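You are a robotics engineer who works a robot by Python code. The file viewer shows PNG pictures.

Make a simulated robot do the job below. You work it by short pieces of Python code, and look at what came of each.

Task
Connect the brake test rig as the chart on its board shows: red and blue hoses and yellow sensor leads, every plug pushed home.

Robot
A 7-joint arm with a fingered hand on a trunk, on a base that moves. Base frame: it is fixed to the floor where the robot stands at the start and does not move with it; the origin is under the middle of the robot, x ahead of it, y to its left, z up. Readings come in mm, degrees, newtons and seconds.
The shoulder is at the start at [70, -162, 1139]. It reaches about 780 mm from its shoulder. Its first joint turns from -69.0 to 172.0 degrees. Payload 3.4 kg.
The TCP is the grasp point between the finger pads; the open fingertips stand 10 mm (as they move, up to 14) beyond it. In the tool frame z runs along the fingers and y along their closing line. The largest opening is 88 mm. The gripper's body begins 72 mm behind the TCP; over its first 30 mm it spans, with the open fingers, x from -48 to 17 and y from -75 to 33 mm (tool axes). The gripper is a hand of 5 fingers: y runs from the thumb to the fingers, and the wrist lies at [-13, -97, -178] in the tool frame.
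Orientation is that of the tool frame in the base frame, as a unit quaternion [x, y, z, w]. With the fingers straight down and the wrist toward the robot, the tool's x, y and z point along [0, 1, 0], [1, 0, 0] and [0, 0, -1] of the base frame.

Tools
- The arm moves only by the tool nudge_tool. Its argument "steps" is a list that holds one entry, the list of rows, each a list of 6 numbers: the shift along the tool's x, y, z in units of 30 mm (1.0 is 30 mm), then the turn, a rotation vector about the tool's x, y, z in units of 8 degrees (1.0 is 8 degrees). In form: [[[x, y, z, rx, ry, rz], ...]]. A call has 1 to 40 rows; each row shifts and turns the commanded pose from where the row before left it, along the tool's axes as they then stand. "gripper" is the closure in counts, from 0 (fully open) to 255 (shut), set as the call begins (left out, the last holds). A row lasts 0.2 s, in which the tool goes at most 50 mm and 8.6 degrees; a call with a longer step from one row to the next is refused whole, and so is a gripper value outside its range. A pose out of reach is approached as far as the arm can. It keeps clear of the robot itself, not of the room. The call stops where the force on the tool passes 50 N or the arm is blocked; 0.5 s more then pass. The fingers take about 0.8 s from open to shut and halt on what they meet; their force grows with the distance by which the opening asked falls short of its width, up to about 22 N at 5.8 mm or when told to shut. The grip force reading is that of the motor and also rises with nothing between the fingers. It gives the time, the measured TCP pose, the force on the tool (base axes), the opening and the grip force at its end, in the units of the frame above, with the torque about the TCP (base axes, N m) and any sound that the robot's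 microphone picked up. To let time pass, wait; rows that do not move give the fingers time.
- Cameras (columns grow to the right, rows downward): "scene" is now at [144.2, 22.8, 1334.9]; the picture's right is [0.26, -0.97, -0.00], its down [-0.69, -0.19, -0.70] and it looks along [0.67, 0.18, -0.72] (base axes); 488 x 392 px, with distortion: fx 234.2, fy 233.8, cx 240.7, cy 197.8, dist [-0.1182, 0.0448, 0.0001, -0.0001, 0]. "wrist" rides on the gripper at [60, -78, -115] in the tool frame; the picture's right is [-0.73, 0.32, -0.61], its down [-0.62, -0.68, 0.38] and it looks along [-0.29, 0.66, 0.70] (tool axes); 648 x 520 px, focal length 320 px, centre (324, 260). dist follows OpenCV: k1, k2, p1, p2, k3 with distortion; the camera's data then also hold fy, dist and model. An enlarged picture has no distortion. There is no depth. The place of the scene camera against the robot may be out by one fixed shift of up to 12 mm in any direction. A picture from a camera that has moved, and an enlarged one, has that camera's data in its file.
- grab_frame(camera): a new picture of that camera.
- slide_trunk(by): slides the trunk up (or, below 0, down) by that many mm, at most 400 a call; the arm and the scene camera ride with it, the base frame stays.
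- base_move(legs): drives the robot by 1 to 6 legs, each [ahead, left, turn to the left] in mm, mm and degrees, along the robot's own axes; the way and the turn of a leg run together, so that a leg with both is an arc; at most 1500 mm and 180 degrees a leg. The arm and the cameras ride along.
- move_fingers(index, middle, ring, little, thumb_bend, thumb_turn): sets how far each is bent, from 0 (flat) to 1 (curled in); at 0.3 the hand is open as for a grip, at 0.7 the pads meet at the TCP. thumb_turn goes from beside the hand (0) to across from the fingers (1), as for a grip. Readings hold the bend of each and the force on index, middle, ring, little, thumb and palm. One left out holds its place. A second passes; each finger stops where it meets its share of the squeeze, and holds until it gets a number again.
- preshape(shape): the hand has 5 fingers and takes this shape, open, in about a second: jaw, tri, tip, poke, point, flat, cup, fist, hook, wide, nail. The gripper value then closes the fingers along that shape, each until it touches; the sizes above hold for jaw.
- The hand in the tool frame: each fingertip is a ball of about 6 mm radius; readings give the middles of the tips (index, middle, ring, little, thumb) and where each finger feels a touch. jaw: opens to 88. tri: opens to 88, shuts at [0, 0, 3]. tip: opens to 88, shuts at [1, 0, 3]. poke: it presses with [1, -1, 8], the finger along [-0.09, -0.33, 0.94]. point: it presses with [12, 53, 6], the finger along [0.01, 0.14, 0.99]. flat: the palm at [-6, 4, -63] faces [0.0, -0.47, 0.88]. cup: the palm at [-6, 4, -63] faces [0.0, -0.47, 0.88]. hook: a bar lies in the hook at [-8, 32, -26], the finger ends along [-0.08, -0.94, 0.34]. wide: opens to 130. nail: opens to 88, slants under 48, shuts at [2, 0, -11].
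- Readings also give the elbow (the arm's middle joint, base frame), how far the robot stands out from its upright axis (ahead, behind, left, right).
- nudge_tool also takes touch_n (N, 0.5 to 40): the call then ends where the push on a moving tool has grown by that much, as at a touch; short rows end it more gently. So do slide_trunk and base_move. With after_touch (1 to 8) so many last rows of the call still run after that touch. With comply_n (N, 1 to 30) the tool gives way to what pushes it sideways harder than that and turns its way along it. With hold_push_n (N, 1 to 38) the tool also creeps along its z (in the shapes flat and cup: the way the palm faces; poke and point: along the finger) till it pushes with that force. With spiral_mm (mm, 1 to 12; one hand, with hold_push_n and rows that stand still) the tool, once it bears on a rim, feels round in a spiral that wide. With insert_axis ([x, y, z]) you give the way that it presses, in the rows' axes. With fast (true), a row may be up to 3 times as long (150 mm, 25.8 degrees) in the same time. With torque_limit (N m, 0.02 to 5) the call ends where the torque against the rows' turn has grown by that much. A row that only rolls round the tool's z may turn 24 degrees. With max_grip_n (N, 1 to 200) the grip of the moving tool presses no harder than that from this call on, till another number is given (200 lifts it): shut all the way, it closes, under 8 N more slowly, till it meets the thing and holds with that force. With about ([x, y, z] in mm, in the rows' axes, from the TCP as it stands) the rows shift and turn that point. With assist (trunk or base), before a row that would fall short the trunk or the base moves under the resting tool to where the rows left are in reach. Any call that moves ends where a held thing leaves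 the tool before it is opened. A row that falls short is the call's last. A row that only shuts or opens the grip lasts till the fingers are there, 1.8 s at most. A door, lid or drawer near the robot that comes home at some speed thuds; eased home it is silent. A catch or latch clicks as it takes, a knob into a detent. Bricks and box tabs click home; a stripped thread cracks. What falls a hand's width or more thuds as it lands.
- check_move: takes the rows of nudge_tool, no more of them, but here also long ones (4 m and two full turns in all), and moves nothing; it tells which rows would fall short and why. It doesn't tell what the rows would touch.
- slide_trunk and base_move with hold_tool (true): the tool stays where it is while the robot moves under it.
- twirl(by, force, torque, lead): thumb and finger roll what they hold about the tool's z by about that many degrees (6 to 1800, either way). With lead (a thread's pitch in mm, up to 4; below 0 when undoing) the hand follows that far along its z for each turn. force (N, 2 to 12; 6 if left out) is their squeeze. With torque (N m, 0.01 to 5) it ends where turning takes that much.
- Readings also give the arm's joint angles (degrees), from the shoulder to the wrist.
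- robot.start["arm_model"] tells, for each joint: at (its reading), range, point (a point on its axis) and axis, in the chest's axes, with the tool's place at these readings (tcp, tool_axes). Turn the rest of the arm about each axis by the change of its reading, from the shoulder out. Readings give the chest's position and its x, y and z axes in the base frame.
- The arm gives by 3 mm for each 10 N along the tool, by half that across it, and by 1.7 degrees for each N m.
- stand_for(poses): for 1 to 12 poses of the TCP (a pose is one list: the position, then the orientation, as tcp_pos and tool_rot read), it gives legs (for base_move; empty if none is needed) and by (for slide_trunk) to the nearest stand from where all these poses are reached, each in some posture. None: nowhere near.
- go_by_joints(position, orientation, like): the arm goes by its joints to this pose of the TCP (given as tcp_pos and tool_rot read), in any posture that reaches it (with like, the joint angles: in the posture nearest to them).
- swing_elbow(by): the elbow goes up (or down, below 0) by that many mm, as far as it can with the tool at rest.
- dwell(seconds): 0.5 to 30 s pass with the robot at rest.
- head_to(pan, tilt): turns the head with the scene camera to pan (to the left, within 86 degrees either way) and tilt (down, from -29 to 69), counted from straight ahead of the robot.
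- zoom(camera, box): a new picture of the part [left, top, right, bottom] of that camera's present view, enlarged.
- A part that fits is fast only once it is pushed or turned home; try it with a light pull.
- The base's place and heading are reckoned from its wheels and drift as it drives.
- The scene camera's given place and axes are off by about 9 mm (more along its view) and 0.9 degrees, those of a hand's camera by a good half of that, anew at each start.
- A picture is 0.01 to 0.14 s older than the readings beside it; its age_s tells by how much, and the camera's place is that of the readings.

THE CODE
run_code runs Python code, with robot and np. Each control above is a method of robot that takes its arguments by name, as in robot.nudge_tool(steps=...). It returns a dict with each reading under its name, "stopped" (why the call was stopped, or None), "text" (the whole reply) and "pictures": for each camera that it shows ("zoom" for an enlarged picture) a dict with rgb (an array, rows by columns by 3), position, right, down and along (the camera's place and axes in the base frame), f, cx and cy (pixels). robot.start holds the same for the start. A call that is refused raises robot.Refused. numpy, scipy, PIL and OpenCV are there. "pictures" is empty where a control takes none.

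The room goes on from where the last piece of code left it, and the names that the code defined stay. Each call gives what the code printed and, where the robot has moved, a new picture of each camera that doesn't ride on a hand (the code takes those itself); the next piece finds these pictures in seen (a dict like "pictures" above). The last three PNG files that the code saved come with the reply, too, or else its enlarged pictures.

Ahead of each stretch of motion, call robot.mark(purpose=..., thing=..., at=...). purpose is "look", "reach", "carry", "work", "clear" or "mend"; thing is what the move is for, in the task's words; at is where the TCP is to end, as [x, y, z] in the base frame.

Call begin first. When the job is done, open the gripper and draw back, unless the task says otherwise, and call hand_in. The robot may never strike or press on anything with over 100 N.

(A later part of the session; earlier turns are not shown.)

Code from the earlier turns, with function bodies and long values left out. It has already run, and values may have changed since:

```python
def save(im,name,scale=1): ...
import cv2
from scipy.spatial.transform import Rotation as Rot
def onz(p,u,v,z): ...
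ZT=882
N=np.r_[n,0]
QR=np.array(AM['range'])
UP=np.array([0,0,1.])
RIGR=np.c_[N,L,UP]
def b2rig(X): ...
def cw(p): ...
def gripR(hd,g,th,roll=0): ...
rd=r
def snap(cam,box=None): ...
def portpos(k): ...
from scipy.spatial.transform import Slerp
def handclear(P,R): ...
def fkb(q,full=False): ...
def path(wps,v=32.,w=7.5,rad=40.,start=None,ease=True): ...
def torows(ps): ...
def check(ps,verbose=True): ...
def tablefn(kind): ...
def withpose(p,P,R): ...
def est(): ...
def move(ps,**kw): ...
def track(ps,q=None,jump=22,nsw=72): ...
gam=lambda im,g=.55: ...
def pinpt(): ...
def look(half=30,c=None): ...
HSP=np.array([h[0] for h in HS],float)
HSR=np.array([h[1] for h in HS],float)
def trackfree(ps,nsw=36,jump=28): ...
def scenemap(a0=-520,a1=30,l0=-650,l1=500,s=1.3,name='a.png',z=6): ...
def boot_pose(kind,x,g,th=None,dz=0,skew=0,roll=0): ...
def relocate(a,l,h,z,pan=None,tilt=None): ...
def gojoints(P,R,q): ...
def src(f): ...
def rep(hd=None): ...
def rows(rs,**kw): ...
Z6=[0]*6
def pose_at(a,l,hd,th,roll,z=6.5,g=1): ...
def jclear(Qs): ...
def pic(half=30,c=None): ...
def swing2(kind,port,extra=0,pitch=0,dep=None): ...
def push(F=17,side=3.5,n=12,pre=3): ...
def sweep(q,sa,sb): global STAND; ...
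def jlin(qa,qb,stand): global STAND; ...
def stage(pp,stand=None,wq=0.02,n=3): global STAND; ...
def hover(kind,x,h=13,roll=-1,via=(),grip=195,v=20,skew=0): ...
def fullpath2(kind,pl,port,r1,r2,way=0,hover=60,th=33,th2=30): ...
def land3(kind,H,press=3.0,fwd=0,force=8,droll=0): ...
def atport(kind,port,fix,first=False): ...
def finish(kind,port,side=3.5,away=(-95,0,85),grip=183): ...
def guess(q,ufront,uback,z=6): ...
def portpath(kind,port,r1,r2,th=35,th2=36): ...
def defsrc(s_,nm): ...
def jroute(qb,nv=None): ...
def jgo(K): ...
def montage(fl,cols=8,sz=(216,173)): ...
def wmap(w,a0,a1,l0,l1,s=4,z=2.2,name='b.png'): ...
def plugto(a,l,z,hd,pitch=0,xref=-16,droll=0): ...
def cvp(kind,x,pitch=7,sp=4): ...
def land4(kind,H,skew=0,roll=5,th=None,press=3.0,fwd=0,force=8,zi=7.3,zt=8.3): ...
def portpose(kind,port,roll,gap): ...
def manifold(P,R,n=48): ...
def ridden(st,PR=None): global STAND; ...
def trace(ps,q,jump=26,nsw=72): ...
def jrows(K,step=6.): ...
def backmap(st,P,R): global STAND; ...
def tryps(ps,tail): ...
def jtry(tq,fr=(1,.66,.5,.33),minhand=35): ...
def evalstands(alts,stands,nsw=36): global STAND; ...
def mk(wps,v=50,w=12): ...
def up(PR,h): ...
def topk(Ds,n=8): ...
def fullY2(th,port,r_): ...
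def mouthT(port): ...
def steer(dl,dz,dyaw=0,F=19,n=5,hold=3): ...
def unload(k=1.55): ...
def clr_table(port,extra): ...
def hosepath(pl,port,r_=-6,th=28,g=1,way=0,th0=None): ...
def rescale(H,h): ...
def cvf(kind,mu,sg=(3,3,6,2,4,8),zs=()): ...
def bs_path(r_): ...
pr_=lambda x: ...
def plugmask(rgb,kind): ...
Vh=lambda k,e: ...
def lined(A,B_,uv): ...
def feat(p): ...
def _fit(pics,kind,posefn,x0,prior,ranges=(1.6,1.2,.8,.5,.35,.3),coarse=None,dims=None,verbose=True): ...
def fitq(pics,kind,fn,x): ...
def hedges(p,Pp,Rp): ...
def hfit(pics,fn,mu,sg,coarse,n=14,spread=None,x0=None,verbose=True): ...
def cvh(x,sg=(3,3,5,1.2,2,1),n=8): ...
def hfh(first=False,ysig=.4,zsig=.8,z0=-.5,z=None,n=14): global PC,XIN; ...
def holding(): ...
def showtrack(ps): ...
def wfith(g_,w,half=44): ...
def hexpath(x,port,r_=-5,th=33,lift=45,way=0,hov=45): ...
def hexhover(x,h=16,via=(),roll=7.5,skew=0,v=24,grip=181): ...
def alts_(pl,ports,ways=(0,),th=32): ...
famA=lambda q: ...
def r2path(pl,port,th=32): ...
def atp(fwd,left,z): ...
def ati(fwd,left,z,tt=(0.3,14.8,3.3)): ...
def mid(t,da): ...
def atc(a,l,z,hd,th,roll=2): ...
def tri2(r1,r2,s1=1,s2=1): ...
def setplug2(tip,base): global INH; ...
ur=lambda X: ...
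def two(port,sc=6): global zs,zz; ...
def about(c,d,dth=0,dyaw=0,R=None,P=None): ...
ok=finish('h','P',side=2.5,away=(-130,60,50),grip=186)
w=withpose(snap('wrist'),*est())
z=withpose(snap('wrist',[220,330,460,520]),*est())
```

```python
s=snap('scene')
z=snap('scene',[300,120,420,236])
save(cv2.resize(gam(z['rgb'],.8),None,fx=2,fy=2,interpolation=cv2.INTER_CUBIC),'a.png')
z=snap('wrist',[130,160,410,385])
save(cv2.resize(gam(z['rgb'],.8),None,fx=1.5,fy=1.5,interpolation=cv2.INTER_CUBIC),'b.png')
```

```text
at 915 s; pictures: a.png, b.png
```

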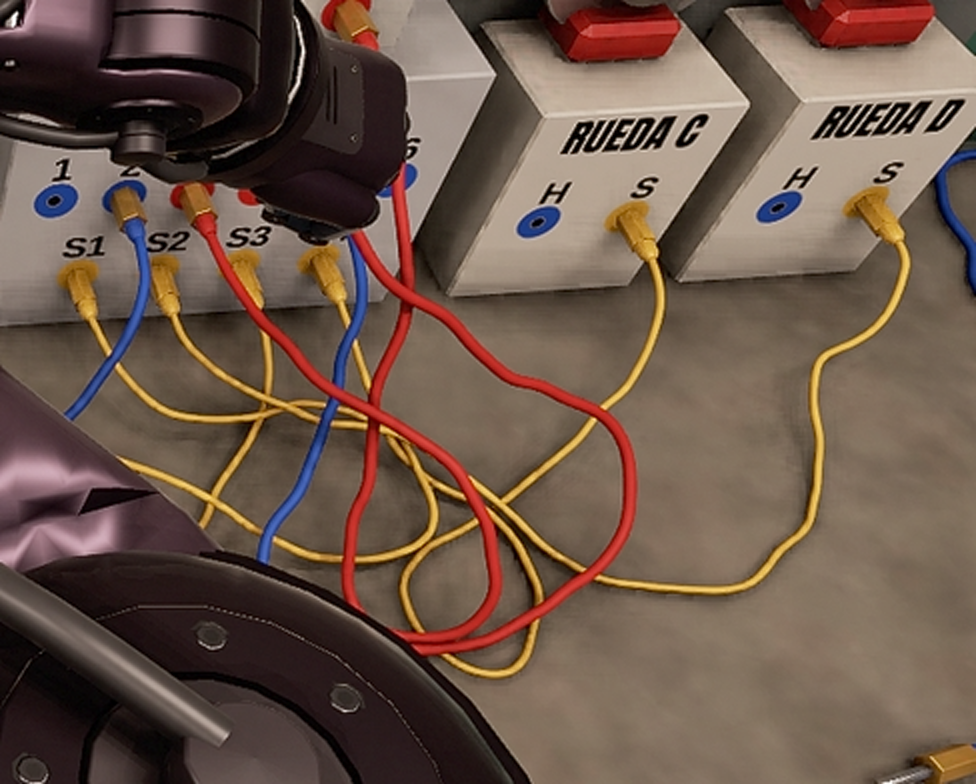

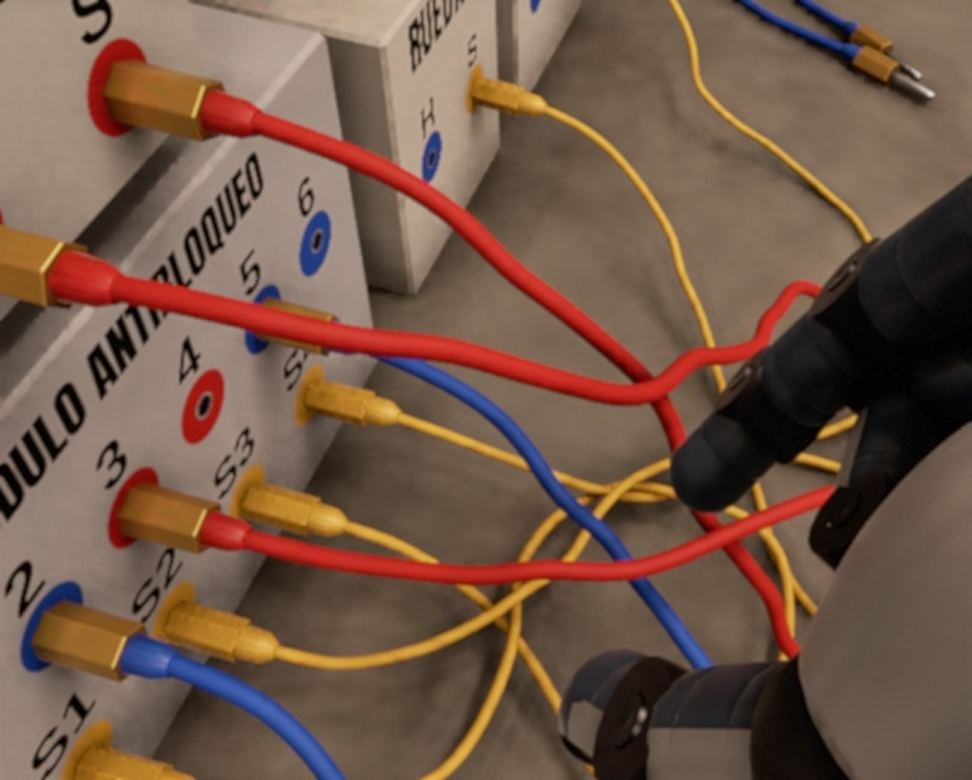

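```python
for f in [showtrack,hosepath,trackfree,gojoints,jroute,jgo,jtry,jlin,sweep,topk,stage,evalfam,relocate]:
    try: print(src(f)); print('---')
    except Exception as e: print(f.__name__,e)
z=withpose(snap('wrist',[220,330,460,520]),*est())
A=b2rig(onz(cw(z),262,503,ZT+6.2)); B=b2rig(onz(cw(z),330,392,ZT+6.2)); print(A,B,np.degrees(np.arctan2(*(A-B)[1::-1])))
```

```text
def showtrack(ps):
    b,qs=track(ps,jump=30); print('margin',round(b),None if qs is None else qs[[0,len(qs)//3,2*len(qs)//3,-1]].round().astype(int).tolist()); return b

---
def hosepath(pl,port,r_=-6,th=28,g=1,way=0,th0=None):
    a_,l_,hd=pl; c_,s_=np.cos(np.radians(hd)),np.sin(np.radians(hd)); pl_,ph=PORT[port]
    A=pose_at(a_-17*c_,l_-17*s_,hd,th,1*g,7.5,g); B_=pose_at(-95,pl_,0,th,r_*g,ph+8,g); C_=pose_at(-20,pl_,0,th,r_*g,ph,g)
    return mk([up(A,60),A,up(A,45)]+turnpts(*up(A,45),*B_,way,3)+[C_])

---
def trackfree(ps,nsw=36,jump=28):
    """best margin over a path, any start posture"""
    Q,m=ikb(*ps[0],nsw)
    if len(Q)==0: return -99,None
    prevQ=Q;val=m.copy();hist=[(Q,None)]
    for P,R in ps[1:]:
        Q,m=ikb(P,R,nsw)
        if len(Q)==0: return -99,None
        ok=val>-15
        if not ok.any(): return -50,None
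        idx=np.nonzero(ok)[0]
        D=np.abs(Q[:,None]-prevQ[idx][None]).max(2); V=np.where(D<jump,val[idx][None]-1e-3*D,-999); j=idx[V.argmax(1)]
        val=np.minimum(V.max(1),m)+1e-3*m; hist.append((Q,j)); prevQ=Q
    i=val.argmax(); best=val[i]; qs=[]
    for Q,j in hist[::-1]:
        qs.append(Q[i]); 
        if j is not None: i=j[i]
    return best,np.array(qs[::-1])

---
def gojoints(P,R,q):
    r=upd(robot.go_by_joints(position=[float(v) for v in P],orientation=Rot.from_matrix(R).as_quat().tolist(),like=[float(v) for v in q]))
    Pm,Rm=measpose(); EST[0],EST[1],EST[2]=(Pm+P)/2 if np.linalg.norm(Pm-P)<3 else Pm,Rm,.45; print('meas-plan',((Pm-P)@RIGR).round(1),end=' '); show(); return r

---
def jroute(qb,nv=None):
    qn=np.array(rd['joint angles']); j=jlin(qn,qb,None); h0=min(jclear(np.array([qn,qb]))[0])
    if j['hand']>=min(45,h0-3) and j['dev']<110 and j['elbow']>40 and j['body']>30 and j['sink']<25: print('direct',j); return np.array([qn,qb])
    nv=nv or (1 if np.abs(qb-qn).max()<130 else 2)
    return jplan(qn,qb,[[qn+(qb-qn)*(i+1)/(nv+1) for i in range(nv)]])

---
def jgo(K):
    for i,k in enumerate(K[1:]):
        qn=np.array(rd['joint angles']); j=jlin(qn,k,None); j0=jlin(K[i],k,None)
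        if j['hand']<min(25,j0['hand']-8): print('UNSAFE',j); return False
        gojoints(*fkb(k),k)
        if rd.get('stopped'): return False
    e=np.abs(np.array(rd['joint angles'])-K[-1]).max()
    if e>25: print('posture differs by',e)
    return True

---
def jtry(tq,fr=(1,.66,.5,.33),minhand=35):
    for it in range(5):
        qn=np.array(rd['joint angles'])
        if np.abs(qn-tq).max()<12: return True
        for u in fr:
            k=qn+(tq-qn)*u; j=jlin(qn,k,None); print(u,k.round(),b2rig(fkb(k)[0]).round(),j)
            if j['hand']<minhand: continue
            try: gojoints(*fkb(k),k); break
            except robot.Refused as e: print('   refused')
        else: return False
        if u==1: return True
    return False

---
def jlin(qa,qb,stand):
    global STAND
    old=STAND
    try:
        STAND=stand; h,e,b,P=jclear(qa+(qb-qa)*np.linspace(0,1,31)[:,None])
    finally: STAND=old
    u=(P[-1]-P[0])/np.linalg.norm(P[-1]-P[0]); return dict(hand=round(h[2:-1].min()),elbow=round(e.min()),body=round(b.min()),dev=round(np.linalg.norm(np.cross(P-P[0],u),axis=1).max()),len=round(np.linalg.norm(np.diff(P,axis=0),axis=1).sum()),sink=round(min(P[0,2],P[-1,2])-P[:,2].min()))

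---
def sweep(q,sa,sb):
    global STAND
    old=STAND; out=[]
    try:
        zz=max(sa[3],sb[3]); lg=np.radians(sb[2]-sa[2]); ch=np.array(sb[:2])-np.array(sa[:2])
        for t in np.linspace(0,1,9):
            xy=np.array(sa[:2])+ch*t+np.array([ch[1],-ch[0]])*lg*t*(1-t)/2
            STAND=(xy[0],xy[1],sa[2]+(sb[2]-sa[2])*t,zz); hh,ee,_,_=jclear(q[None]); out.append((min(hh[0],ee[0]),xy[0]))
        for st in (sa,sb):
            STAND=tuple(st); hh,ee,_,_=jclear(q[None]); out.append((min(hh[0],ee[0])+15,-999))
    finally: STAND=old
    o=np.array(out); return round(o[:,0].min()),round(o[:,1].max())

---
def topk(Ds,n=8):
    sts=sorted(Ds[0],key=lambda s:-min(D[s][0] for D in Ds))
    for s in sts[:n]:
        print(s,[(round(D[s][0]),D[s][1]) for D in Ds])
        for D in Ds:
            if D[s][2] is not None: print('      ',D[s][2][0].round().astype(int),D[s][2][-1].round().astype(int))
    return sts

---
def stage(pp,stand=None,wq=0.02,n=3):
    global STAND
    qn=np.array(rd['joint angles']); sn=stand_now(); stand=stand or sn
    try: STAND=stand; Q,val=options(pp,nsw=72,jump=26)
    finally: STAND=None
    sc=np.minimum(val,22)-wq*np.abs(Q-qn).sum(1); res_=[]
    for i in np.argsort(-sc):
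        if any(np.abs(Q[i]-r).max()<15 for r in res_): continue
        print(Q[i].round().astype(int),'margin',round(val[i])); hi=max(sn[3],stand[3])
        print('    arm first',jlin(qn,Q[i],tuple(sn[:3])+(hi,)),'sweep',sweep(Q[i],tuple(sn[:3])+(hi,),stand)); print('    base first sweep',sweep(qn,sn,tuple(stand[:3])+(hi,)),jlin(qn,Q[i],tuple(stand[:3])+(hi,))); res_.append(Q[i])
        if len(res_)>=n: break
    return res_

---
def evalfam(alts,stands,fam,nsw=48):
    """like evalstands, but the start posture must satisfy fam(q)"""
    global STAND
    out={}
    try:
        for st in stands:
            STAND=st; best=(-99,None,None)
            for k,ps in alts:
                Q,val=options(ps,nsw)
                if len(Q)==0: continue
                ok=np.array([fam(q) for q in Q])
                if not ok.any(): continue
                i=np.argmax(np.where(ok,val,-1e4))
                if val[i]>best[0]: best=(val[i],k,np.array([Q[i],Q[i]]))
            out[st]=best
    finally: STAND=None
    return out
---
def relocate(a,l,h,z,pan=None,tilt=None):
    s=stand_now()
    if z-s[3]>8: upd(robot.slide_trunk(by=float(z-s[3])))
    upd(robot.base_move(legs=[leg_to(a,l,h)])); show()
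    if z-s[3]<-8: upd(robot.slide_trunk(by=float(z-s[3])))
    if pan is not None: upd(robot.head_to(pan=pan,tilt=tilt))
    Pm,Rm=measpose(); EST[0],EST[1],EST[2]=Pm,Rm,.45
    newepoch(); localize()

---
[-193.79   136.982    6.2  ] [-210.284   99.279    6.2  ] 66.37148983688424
at 915 s; pictures: 2923_zoom.png
```

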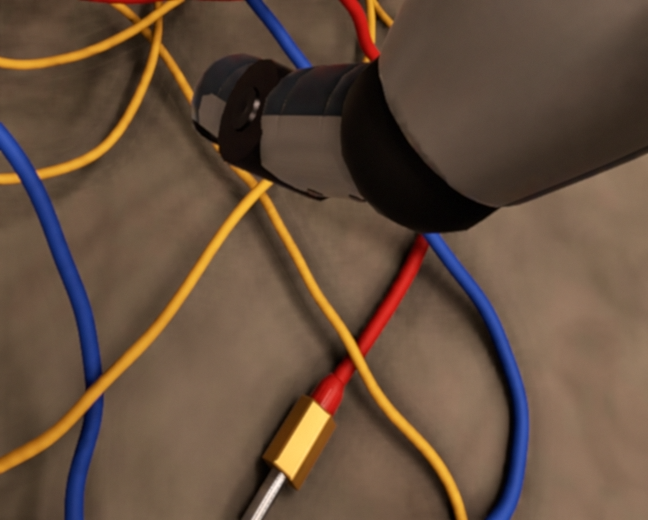

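```python
pl=(-203.3,115.3,66.4)
pp=hosepath(pl,'4',r_=-8,th=32)
Hh=pose_at(-210.3,99.3,66.4,32,1.5,z=45)
ps=path([(est()[0]+RIGR@np.array([-30,20,-40]),Slerp([0,1],Rot.from_matrix([est()[1],Hh[1]]))(.45).as_matrix()),Hh],start=est(),v=30)
showtrack(ps); check(ps)
showtrack(ps+pp[1:])
cands=stage(pp)
```

```text
margin 12 [[106, 28, 105, 127, -35, -35, -26], [153, 49, 97, 132, -14, -53, -104], [152, 73, 94, 115, -37, -66, -114], [120, 88, 126, 95, -51, -67, -116]]
13 rows; hand clearance 47.4 | every row is in reach
margin -9 [[106, 28, 105, 127, -35, -35, -26], [152, 67, 95, 121, -31, -65, -111], [84, 79, 151, 98, -39, -73, -105], [28, 40, 106, 57, -56, -37, 64]]
[-34   8  81  98  57 -57  16] margin 24
    arm first {'hand': 70, 'elbow': 82, 'body': 80, 'dev': 136, 'len': 475, 'sink': 0} sweep (71, -742)
    base first sweep (134, -742) {'hand': 70, 'elbow': 82, 'body': 80, 'dev': 136, 'len': 475, 'sink': 0}
[-51  13  66  98  63 -39  30] margin 15
    arm first {'hand': 60, 'elbow': 90, 'body': 106, 'dev': 158, 'len': 612, 'sink': 0} sweep (71, -742)
    base first sweep (134, -742) {'hand': 60, 'elbow': 90, 'body': 106, 'dev': 158, 'len': 612, 'sink': 0}
[-16   8  97  98  48 -73   3] margin 8
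    arm first {'hand': 65, 'elbow': 78, 'body': 79, 'dev': 118, 'len': 377, 'sink': 0} sweep (71, -742)
    base first sweep (134, -742) {'hand': 65, 'elbow': 78, 'body': 79, 'dev': 118, 'len': 377, 'sink': 0}
at 915 s; pictures: scene
```

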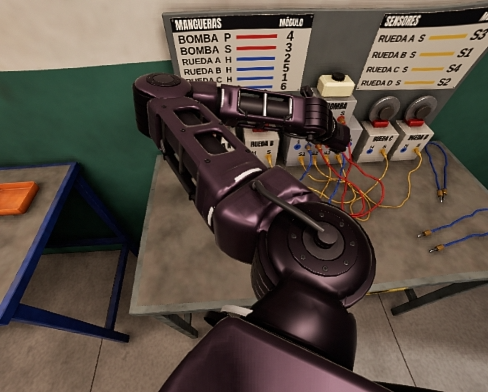

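```python
qn=np.array(rd['joint angles']); qb=cands[0]
for t in np.linspace(0,1,9):
    Pq,Rq=fkb(qn+(qb-qn)*t); print(b2rig(Pq).round(), (Rq[:,2]@RIGR).round(2))
full=path([(est()[0]+RIGR@np.array([-30,20,-40]),Slerp([0,1],Rot.from_matrix([est()[1],Hh[1]]))(.45).as_matrix()),Hh],start=est(),v=45,w=8.4,ease=False)
rest=pp[::max(1,len(pp)//20)]+[pp[-1]]
print(len(full),len(rest)); t=robot.check_move(steps=[torows(full+rest)[:40]])['text']; print(t[:900])
```

```text
[-168.   91.  263.] [ 0.56 -0.04 -0.83]
[-128.   75.  294.] [ 0.68 -0.15 -0.71]
[-90.  84. 311.] [ 0.78 -0.15 -0.61]
[-60. 108. 306.] [ 0.83 -0.06 -0.55]
[-46. 137. 275.] [ 0.82  0.08 -0.57]
[-53. 156. 224.] [ 0.73  0.23 -0.64]
[-84. 158. 163.] [ 0.59  0.35 -0.73]
[-137.  138.  107.] [ 0.4   0.44 -0.81]
[-205.   97.   69.] [ 0.2   0.49 -0.85]
10 12
every row is in reach
fingertips at the last pose, as now bent (base frame): [[707.0, 162.0, 980.0], [671.0, 179.0, 1009.0], [657.0, 177.0, 1007.0], [646.0, 175.0, 1007.0], [696.0, 197.0, 976.0]]
at 915 s; pictures: scene
```

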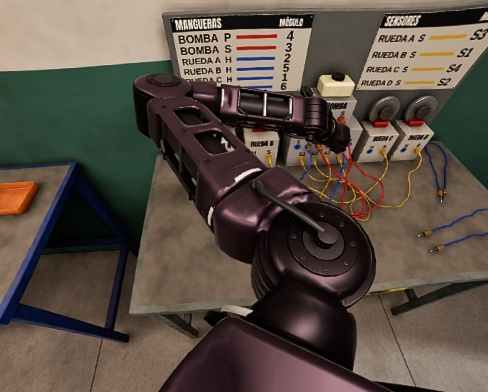

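```python
A_=pose_at(-210.3,99.3,66.4,32,1.5,z=7); U1=up(A_,40)
Mid=pose_at(-175,55,35,32,-2,z=85); B_=pose_at(-90,-20,0,32,-8,z=100); C_=pose_at(-25,-20,0,32,-8,z=98)
ps2=ps+path([A_],start=Hh,v=20)[1:]+path([U1,Mid,B_,C_],start=A_,v=20,w=5)[1:]
b,qs=track(ps2,jump=30); print(b)
hh,ee,bb,_=jclear(qs)
for i in range(0,len(qs),3): print(b2rig(ps2[i][0]).round(),qs[i].round().astype(int),round(hh[i]),round(ee[i]),round(bb[i]))
print(QR)
```

```text
-10.7641751656155
[-166.   90.  263.] [106  28 105 127 -35 -35 -26] 128 307 241
[-182.  101.  242.] [144  45 102 132 -11 -49 -94] 137 325 249
[-198.  109.  201.] [ 144   61  100  126  -27  -65 -104] 138 298 290
[-204.  103.  121.] [  99   72  133  109  -36  -77 -101] 97 239 309
[-210.   97.   53.] [ 50  56 157  95 -25 -92 -85] 49 200 274
[-210.   97.   16.] [ 19  22 134  88  17 -89 -43] 11 108 146
[-210.   96.   38.] [-34   7  79  97  53 -52  21] 56 139 75
[-195.   77.   66.] [-35   7  77 102  36 -51  45] 75 144 77
[-178.   56.   83.] [-27   9  81 103  18 -57  59] 91 118 86
[-148.   28.   92.] [  3  15  98  97  -5 -60  42] 74 87 118
[-113.   -2.   98.] [ 26  27 109  85 -31 -46  38] 47 137 177
[-62. -20. 101.] [ 26  36 105  65 -49 -41  59] 9 164 215
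[[ -66.  170.]
 [ -23.  147.]
 [-147.  147.]
 [   2.  144.]
 [-164.  164.]
 [ -81.   81.]
 [-172.  172.]]
at 915 s; pictures: none, as the robot has not moved
```

```python
robot.mark(purpose='reach',thing='free plug of the red hose from P',at=Hh[0].tolist())
gojoints(*Hh,cands[0])
w=withpose(snap('wrist'),*est()); save(gam(w['rgb'],.75),'a.png')
x,im=wfith(pl,w); print(x.round(1)); save(im,'b.png')
```

```text
meas-plan [0.1 0.3 1.2] t 919.7 tcp(rig) [-209.6   97.1   48.3] F(rig) [-0.3  0.4  0.6] w 24.2 gf 0.0 ff [0.0, 0.1, 0.0, 0.1, 0.1, 0.0] q [-34, 7, 79, 96, 58, -54, 14]
   65.8 [-203.   118.2   66.1   -0.9   -1.1   -0.4]
   56.6 [-203.2  118.2   68.1   -0.9   -0.5    0.2]
[-203.   118.2   66.1   -0.9   -1.1   -0.4]
at 920 s; pictures: scene, a.png, b.png
```

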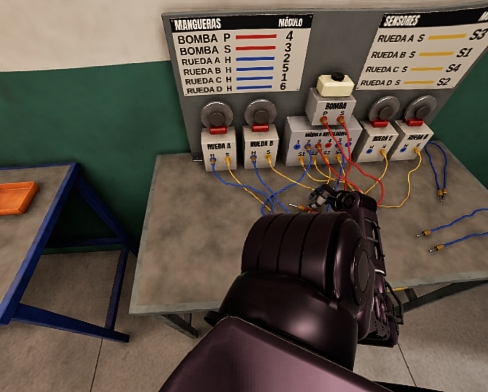

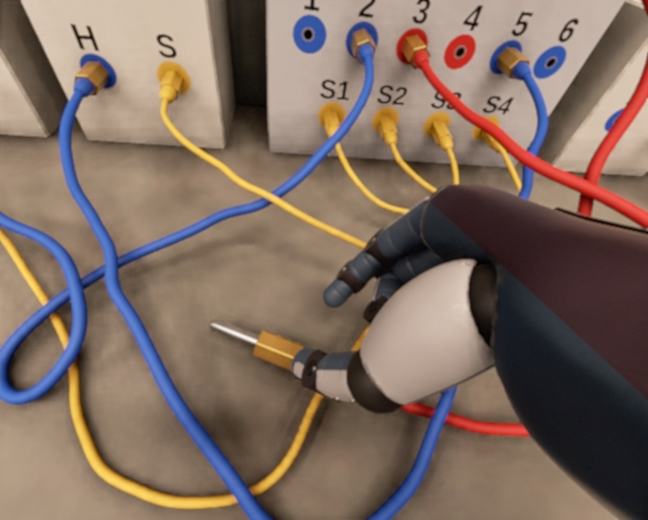

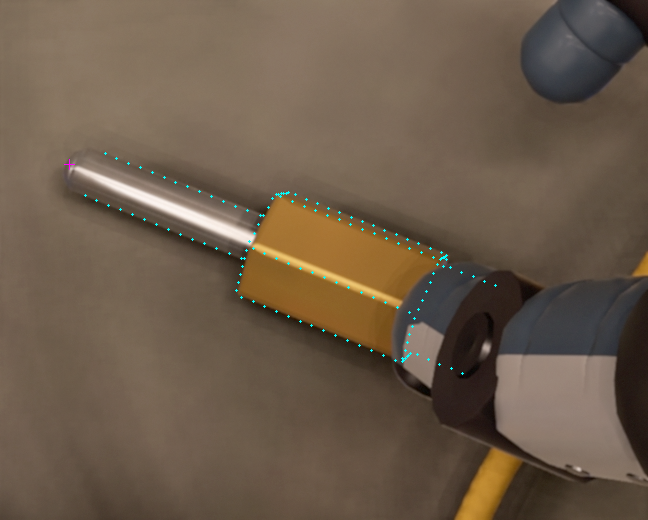

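```python
Pn,Rn=boot_pose('h',x,1,dz=14,roll=1.5)
robot.mark(purpose='reach',thing='free plug of the red hose from P',at=(Pn-UP*14).tolist())
ps=path([(Pn,Rn)],start=est(),v=12)
if check(ps): move(ps,gripper=190)
H=cvh(x,sg=(3,3,5,.6,2,1))
```

```text
4 rows; hand clearance 23.2 | every row is in reach
meas-plan [ 0.4 -0.  -1.7] 0.29 t 921.0 tcp(rig) [-210.2   98.2   20.1] F(rig) [0.7 1.  1.2] w 23.0 gf 0.0 ff [0.0, 0.1, 0.0, 0.0, 0.0, 0.0] q [-32, 7, 78, 91, 58, -50, 11]
   70.7 [-203.   118.    66.3   -0.7   -1.9   -0.6]
   63.4 [-202.3  119.3   65.7   -1.    -2.1    0.6]
boot - pinch (along,left,up) [  0.1    1.44 -12.76] yaw 0.3
at 921 s; pictures: scene, a.png
```

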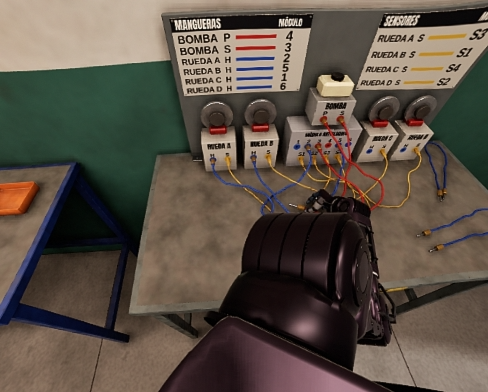

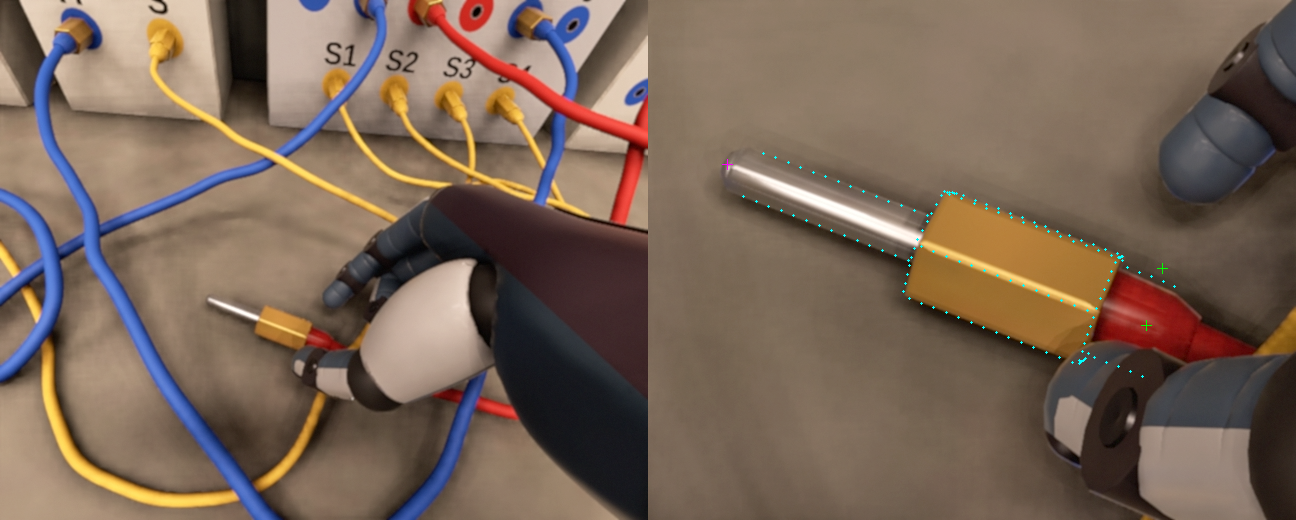

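```python
pick(H,'4','red hose plug to port 4',roll=1.5)
```

```text
6 rows; hand clearance 7.0 | every row is in reach
meas-plan [ 0.4 -0.8  3.7] 0.5 t 922.3 tcp(rig) [-211.2   99.5    9.5] F(rig) [ 0.7 -0.8  7.1] w 23.3 gf 0.1 ff [6.5, 0.0, 0.1, 0.0, 0.5, 0.1] q [-31, 7, 77, 88, 59, -48, 8]
   mean F(rig) [ 0.5 -0.7  6.2]
   > touch: [[-3.6, 17.9, 8.4], -, -, -, [-4.5, -19.3, 9.7]]
  tip 0 [-0.1 17.2  2.6] z 8.030000000000001 touch(along,left,up) [ 0.1 -0.6 -6.8] f 6.5
  tip 4 [  0.3 -17.8   1.8] z 9.530000000000001 touch(along,left,up) [ 0.1  1.7 -9.2] f 0.5
t 923.7 tcp(rig) [-211.   100.     9.4] F(rig) [ 0.2 -0.1  6.7] w 4.4 gf 10.2 ff [13.6, 0.0, 0.0, 0.1, 9.3, 0.0] q [-31, 7, 77, 88, 59, -48, 8]
   mean F(rig) [ 1.4 -1.   7.2]
   > touch: [[-0.7, 5.1, 5.7], -, -, -, [0.3, -5.9, 4.2]]
  tip 0 [0.9 6.5 3.5] z 7.8999999999999995 touch(along,left,up) [-0.2  1.5 -2.7] f 13.6
  tip 4 [ 0.4 -9.6  1.8] z 9.4 touch(along,left,up) [ 1.2 -3.7 -2.2] f 9.3
t 925.2 tcp(rig) [-209.7  101.1   39.5] F(rig) [ 0.4  0.3 -0.5] w 2.4 gf 6.8 ff [5.9, 0.1, 0.0, 0.0, 6.3, 0.2] q [-33, 7, 78, 95, 57, -52, 14]
   > touch: [[0.5, 4.3, 5.2], -, -, -, [0.1, -6.5, 3.8]]
  tip 0 [0.9 6.5 3.5] z 37.519999999999996 touch(along,left,up) [ 0.6  2.2 -1.6] f 5.9
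  tip 4 [-0.5 -9.4  3. ] z 37.62 touch(along,left,up) [ 0.9 -2.9 -0.4] f 6.3
   76.0 [-0.3  0.4 -0.6  4.2 -7.6 -3.6]
   70.0 [-0.2  0.6 -0.9  4.5 -7.7  4.3]
   68.9 [-0.5  0.6 -0.4  1.8 -1.6  5.2]
plug axis [0.333 0.934 0.132] centre [-204.2  119.5   37.8] in tool [16.1 -2.7 11.9]
  PC [ 0.27 -1.03  4.12]
at 925 s; pictures: scene, a.png
```

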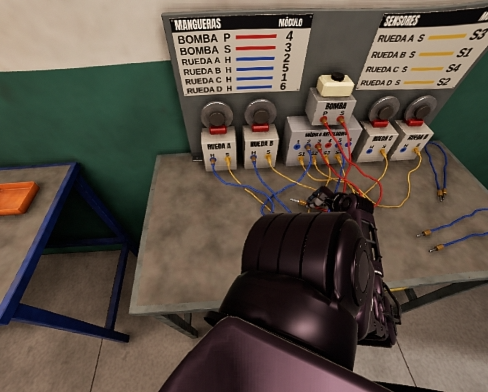

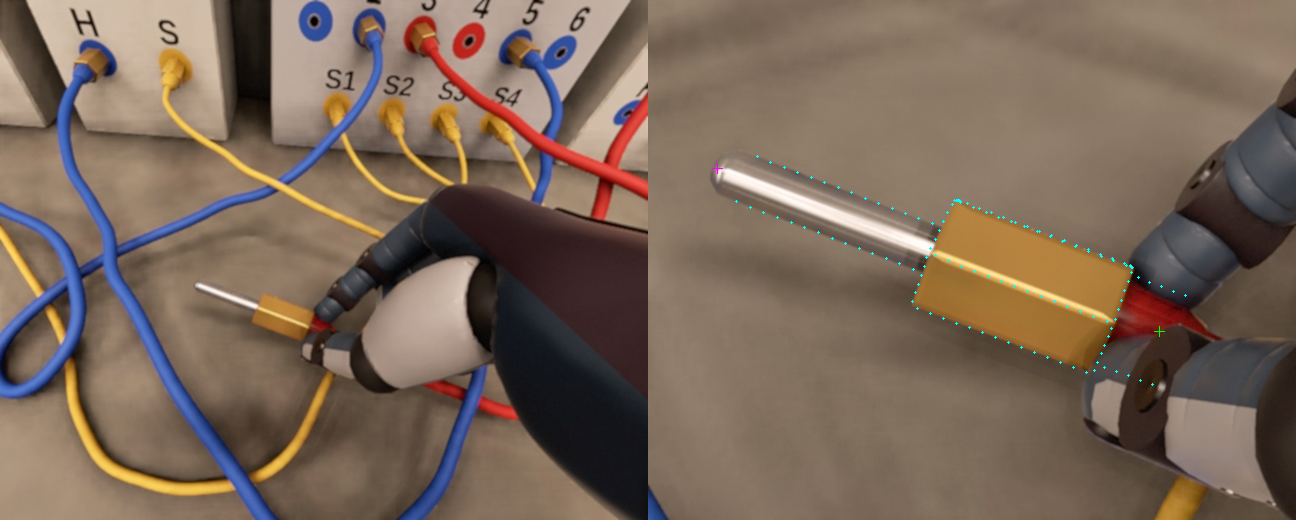

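```python
for yaw in (0,-4):
  for pit in (3,-2):
    for ro in (-14,-8,-2):
        Pn,Rn=aimtip('4',13,yaw,pit,ro); cam=b2rig(Pn+Rn@np.array([60,-78,-115.])); wr=b2rig(Pn+Rn@np.array([-13,-97,-178.]))
        print(yaw,pit,ro,'th',np.degrees(np.arctan2(Rn[:,2]@N,-Rn[:,2]@UP)).round(),'clear',[round(handclear(Pn+N*d,Rn)) for d in (0,23,43)],'cam',cam.round(),'wrist',wr.round())
print(HSP.round(),HSR)
```

```text
0 3 -14 th 22.0 clear [21, 8, 7] cam [-54.  86. 212.] wrist [-144.  119.  237.]
0 3 -8 th 22.0 clear [22, 10, 5] cam [-54.  74. 223.] wrist [-144.  104.  251.]
0 3 -2 th 21.0 clear [23, 7, -8] cam [-54.  60. 232.] wrist [-144.   87.  263.]
0 -2 -14 th 27.0 clear [21, 6, 6] cam [-66.  86. 208.] wrist [-158.  117.  225.]
0 -2 -8 th 27.0 clear [22, 8, 7] cam [-66.  74. 218.] wrist [-158.  103.  238.]
0 -2 -2 th 26.0 clear [23, 8, -1] cam [-66.  61. 227.] wrist [-158.   87.  250.]
-4 3 -14 th 21.0 clear [18, 4, 4] cam [-47.  89. 212.] wrist [-134.  128.  237.]
-4 3 -8 th 21.0 clear [19, 7, 2] cam [-48.  76. 223.] wrist [-135.  112.  251.]
-4 3 -2 th 21.0 clear [21, 1, -7] cam [-49.  63. 232.] wrist [-136.   96.  263.]
-4 -2 -14 th 26.0 clear [18, 2, 2] cam [-59.  89. 208.] wrist [-148.  126.  225.]
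-4 -2 -8 th 26.0 clear [19, 4, 4] cam [-59.  77. 218.] wrist [-149.  113.  238.]
-4 -2 -2 th 26.0 clear [20, 6, -5] cam [-60.  64. 227.] wrist [-150.   97.  250.]
[[ -13.  -97. -178.]
 [ -13.  -64. -134.]
 [ -14.  -20.  -88.]
 [ -14.   15.  -68.]
 [ -36.    0.  -72.]
 [   5.  -25.  -58.]
 [   2.  -17.  -14.]
 [   3.  -25.  -43.]
 [   6.   26.  -65.]
 [   2.   18.   -8.]
 [   4.   27.  -27.]
 [  -7.   29.  -25.]
 [  -7.    2.  -26.]
 [ -21.   26.  -30.]
 [ -21.    0.  -32.]
 [ -34.   20.  -39.]
 [ -32.   -1.  -40.]
 [  83.  -92. -122.]
 [  79.  -82. -111.]
 [  73. -103. -116.]
 [  69.  -93. -105.]
 [  59.  -81. -143.]
 [  54.  -71. -131.]
 [  49.  -92. -136.]
 [  44.  -82. -125.]] [42.  36.  30.  22.  14.  17.   7.5  9.   9.   6.5  7.   7.   7.   7.   7.   6.5  6.5  5.   5.   5.   5.   5.   5.   5.   5. ]
at 925 s; pictures: none, as the robot has not moved
```

```python
E_=aimtip('4',13,1,1,-8)
ps=path([plugto(-200,75,72,54,-6,droll=-2),plugto(-168,25,108,26,-3,droll=-5),plugto(-122,-14,116,5,0,droll=-8),E_],start=est(),v=22,w=6,rad=35)
robot.mark(purpose='carry',thing='red hose plug to port 4',at=E_[0].tolist())
showtrack(ps)
if check(ps+[(E_[0]+N*43,E_[1])]):
    move(ps); rep()
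    e=tipchk('4',['4','6','1'])
```

```text
margin 13 [[-34, 7, 78, 96, 55, -51, 18], [-39, 10, 74, 106, 22, -56, 67], [32, 26, 113, 97, -28, -56, 18], [35, 37, 109, 70, -61, -44, 54]]
17 rows; hand clearance 5.3 | every row is in reach
STOPPED: stopped in row 12: the held thing left the tool; the commanded pose is now the measured one
meas-plan [-81.4  28.9  11. ] 18.61 t 927.9 tcp(rig) [-156.6    7.2  114.9] F(rig) [ 0.2 -0.1  1. ] w 0.0 gf 13.9 ff [0.0, 0.1, 0.1, 0.1, 0.1, 0.0] q [-12, 15, 88, 102, -6, -71, 61]
   > heard: thud
  tip 0 [ 3.3 -7.9 -2.8] z 118.61999999999999 touch(along,left,up) None f 0.0
  tip 4 [-5.   2.7 -1.5] z 114.64999999999999 touch(along,left,up) None f 0.1
  hole 4 off(l,z) [-0.34  1.65] r 3.68 44
  hole 6 off(l,z) [-0.15  1.65] r 3.64 46
  fix [-0.42  0.61 -1.3 ]
   22.1 [-0.1  0.1 -0.3  7.5  5.4 -5.2]
   19.6 [-0.4  0.1 -0.3 13.4  6.1 -3.4]
   13.8 [ 2.3  0.1 -0.1 14.7  4.3 -7. ]
plug axis [ 0.915  0.356 -0.192] centre [-137.7   15.6  105.9] in tool [14.2 -3.4 15.1]
  PC [ 0.27 -1.03  4.12]
tip-port [-99.77  50.35  -0.2 ] yaw 21.3 nose-up -11.1
at 929 s; pictures: scene, a.png
```

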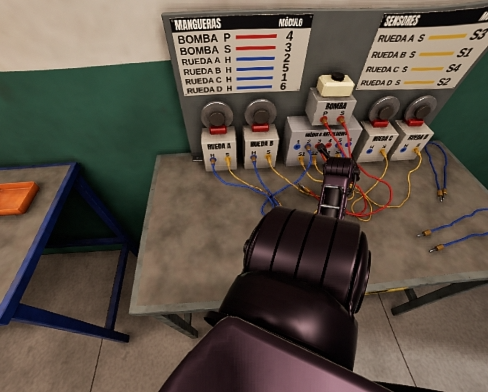

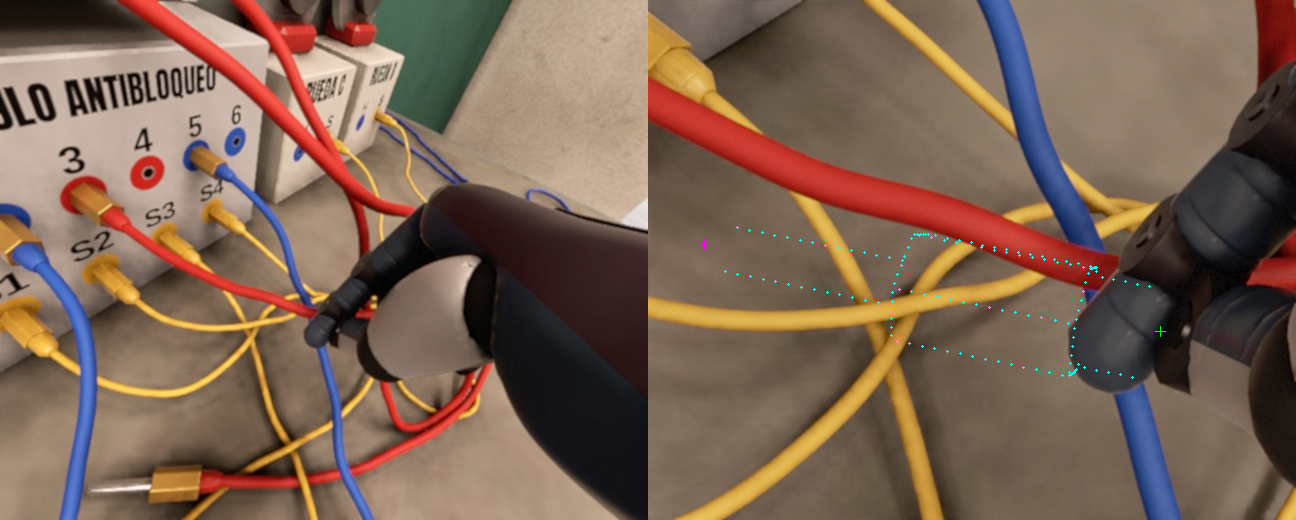

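```python
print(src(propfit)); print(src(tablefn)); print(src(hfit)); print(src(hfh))
w=withpose(snap('wrist'),*est())
g_=pinguess(w,87,488) if False else pinguess(w,(87,488),(150,484)); print(np.round(g_,1))
x,im=wfith(g_,w); save(im,'a.png')
wmap(w,-330,-20,-130,200,s=3,name='b.png')
```

```text
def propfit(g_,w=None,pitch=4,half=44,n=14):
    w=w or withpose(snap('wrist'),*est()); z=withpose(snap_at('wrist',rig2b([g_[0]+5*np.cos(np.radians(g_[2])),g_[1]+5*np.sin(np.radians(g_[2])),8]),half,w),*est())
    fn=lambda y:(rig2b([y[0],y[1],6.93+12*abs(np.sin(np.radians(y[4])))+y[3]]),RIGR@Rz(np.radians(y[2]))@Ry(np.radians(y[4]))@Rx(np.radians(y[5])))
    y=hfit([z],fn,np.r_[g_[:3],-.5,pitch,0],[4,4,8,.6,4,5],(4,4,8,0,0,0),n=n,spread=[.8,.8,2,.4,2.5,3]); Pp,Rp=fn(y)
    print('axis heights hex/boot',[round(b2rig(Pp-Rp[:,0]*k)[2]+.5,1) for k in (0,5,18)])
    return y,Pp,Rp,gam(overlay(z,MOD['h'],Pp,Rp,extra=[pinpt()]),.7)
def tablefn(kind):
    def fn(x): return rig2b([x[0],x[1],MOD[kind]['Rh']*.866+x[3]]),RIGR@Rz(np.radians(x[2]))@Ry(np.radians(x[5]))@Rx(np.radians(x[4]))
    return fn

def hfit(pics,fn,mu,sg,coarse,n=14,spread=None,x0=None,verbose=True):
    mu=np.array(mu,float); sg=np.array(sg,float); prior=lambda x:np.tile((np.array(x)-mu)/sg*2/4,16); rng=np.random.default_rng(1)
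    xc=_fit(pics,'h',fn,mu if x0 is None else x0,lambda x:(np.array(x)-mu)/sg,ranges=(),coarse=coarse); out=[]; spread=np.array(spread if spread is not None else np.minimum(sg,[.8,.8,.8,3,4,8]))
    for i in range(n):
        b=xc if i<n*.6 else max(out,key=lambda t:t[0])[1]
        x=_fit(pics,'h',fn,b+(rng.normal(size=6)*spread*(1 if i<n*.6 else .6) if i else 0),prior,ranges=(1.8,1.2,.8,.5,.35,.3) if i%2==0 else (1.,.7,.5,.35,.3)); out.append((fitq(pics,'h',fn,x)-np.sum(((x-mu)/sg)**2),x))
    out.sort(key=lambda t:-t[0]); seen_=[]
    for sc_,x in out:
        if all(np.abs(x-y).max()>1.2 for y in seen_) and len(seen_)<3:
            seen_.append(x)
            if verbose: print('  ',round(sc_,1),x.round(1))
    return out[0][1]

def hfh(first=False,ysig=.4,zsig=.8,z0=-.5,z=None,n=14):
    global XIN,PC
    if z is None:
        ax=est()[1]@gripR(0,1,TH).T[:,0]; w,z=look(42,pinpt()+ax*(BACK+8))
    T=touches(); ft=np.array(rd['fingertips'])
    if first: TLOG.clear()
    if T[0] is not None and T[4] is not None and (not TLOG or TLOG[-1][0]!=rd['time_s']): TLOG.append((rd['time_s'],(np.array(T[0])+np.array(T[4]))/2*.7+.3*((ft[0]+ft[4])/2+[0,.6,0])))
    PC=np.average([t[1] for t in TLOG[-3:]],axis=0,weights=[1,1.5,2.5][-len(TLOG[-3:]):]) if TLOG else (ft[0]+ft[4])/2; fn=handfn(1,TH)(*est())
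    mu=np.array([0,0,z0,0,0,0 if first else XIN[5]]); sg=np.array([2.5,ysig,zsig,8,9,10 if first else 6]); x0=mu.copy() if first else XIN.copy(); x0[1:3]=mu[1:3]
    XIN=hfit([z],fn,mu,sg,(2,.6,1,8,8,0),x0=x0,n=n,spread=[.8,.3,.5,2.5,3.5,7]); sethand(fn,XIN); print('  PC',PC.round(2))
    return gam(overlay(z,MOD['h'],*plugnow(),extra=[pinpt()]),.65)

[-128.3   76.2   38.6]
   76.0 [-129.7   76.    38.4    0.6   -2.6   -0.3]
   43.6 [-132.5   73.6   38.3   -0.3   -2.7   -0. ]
at 929 s; pictures: a.png, b.png
```

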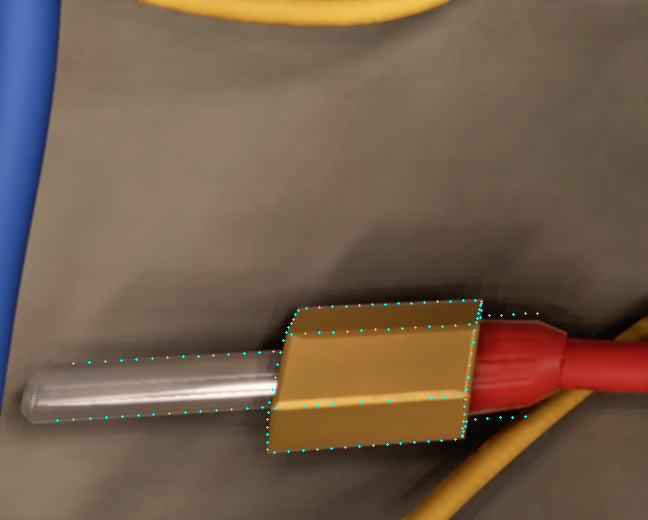

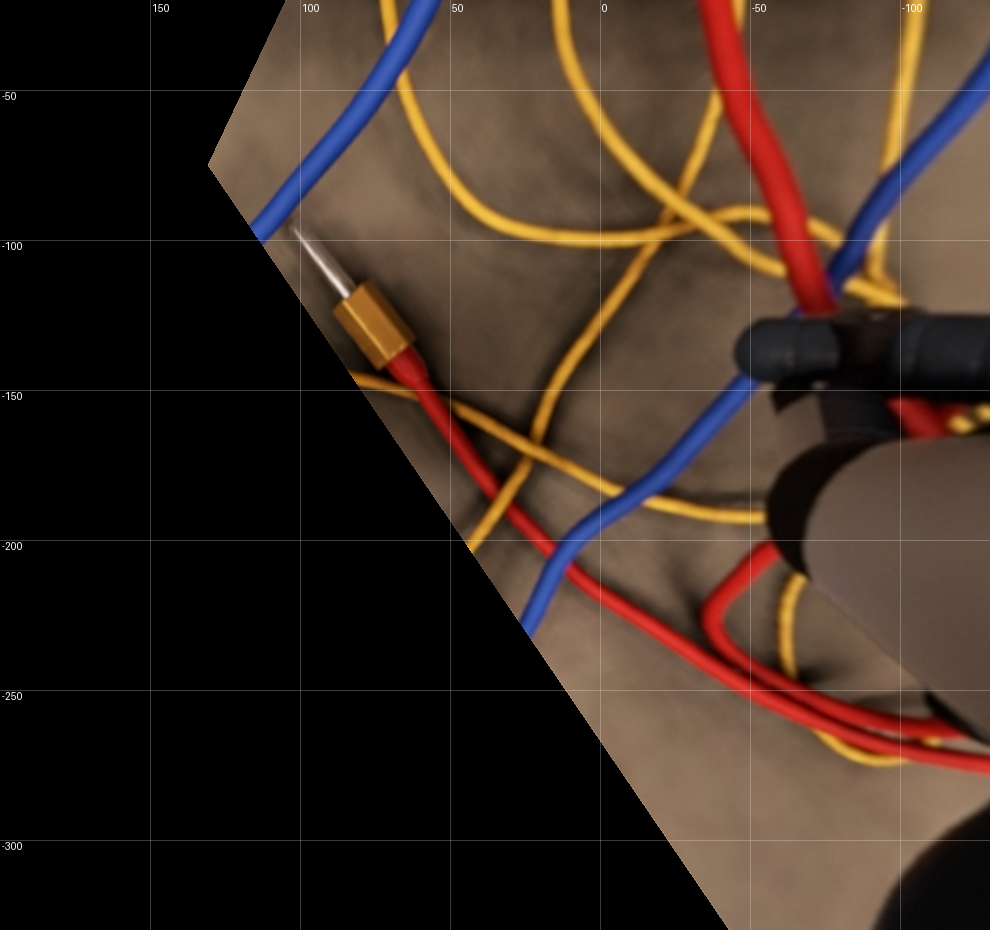

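```python
x[3]=-.6
BACK=19
Pn,Rn=boot_pose('h',x,1,dz=15,roll=1.5)
robot.mark(purpose='mend',thing='dropped red hose plug',at=(Pn-UP*15).tolist())
ps=path([(Pn+UP*35,Rn),(Pn,Rn)],start=est(),v=22,rad=25)
showtrack(ps)
if check(ps): move(ps,gripper=184)
H=cvh(x,sg=(3,3,5,.6,2,1))
```

```text
margin 14 [[8, 16, 102, 101, -10, -67, 35], [-17, 13, 85, 98, 10, -63, 54], [-30, 15, 73, 89, 25, -47, 58], [-30, 15, 71, 86, 25, -44, 59]]
8 rows; hand clearance 24.5 | every row is in reach
meas-plan [ 1.  -0.7  0. ] 0.2 t 930.7 tcp(rig) [-144.6   60.7   23.6] F(rig) [ 0.2 -0.1 -0.4] w 25.0 gf 0.0 ff [0.0, 0.0, 0.0, 0.1, 0.0, 0.0] q [-18, 12, 83, 87, 24, -50, 42]
   70.6 [-129.5   76.1   37.6   -0.5   -4.    -0.6]
boot - pinch (along,left,up) [  0.82   2.04 -15.32] yaw -0.7
at 931 s; pictures: scene, a.png
```

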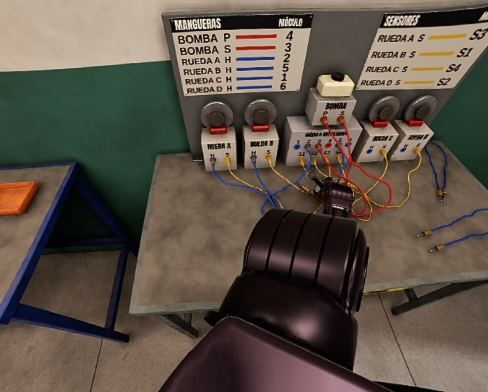

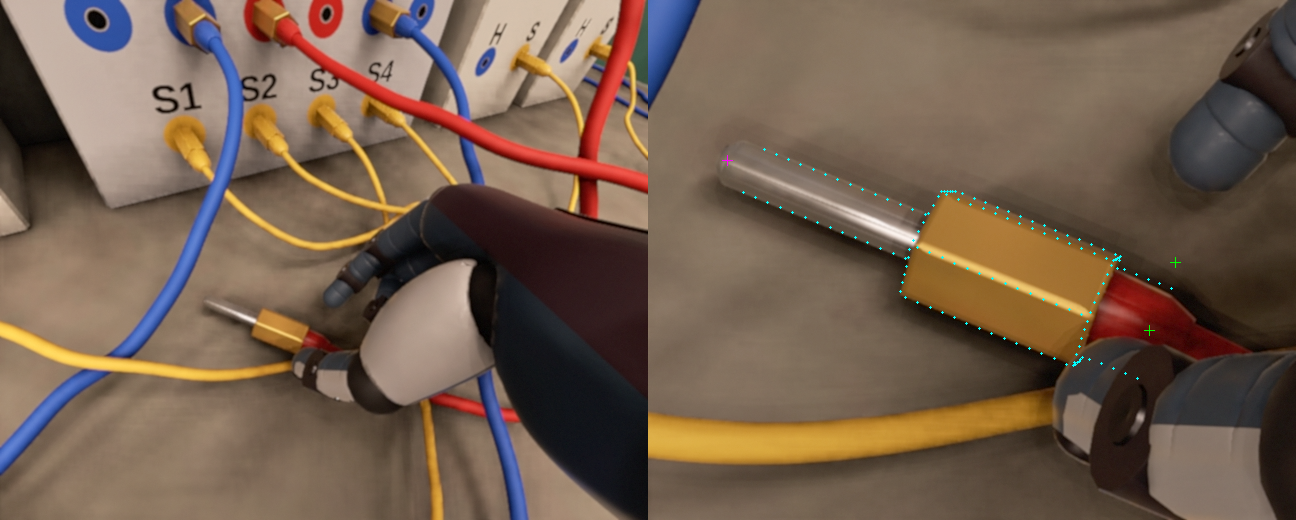

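```python
w,p0=look(42,tablefn('h')(H['x'])[0]+tablefn('h')(H['x'])[1][:,0]*6)
Pp,Rp=tablefn('h')(H['x'])
for u,v in [(1050-648,408),(950-648,426),(800-648,442)]:
    print([((onz(cw(p0),u,v,ZT+zz_)-Pp)@Rp).round(1)[:2] for zz_ in (1.6,5)])
if land4('h',H,roll=1.5,press=3.4,force=10,zi=6.6,zt=7.6):
    save(pic(30,pinpt()),'a.png')
```

```text
[array([-10.7,  12.5]), array([-11. ,  13.5])]
[array([-0.4, 19.2]), array([-1. , 20.1])]
[array([15. , 27.7]), array([14.1, 28.4])]
6 rows; hand clearance 6.2 | every row is in reach
meas-plan [-0.1 -1.4  3.8] 0.21 t 932.3 tcp(rig) [-145.3   62.    10.1] F(rig) [-0.7  0.3  7.9] w 23.9 gf 0.0 ff [6.8, 0.1, 0.0, 0.0, 0.0, 0.0] q [-17, 12, 82, 84, 23, -47, 41]
   mean F(rig) [-0.3 -0.4  6.4]
   > touch: [[-4.6, 16.8, 8.9], -, -, -, -]
  tip 0 [ 0.1 16.7  3. ] z 7.1499999999999995 touch(along,left,up) [-0.9  0.1 -7.5] f 6.8
  tip 4 [  0.2 -19.2   2.2] z 8.69 touch(along,left,up) None f 0.0
at 932 s; pictures: scene, a.png
```

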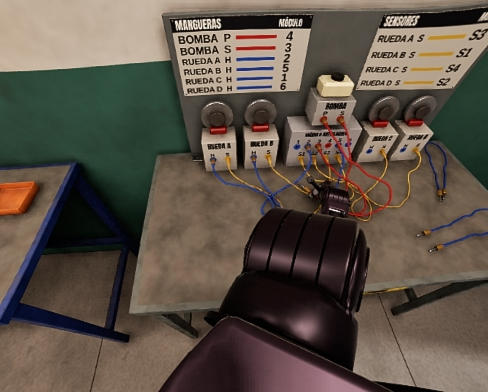

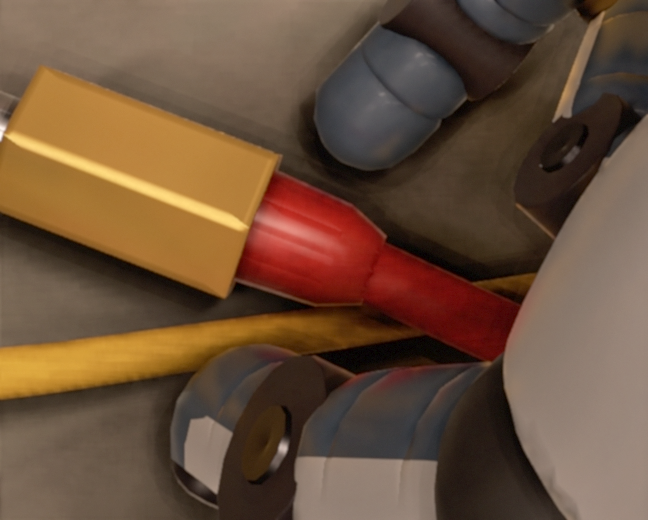

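```python
rows([Z6]*4,gripper=255,max_grip_n=10); rep(H['hd'])
save(pic(30,pinpt()),'a.png')
```

```text
t 934.5 tcp(rig) [-145.6   64.4    9.8] F(rig) [-0.3  0.7  6.8] w 3.1 gf 10.1 ff [10.3, 0.0, 0.0, 0.0, 15.8, 0.0] q [-17, 12, 82, 84, 23, -47, 41]
   mean F(rig) [-0.4 -0.6  7. ]
   > touch: [[3.9, 2.9, 4.4], -, -, -, [-0.7, -7.8, 4.9]]
  tip 0 [3.7 6.9 4.4] z 8.08 touch(along,left,up) [0.2 4.  0.2] f 10.3
  tip 4 [ -0.7 -10.1   2.1] z 8.200000000000001 touch(along,left,up) [ 1.5 -2.2 -2.4] f 15.8
at 935 s; pictures: scene, a.png
```

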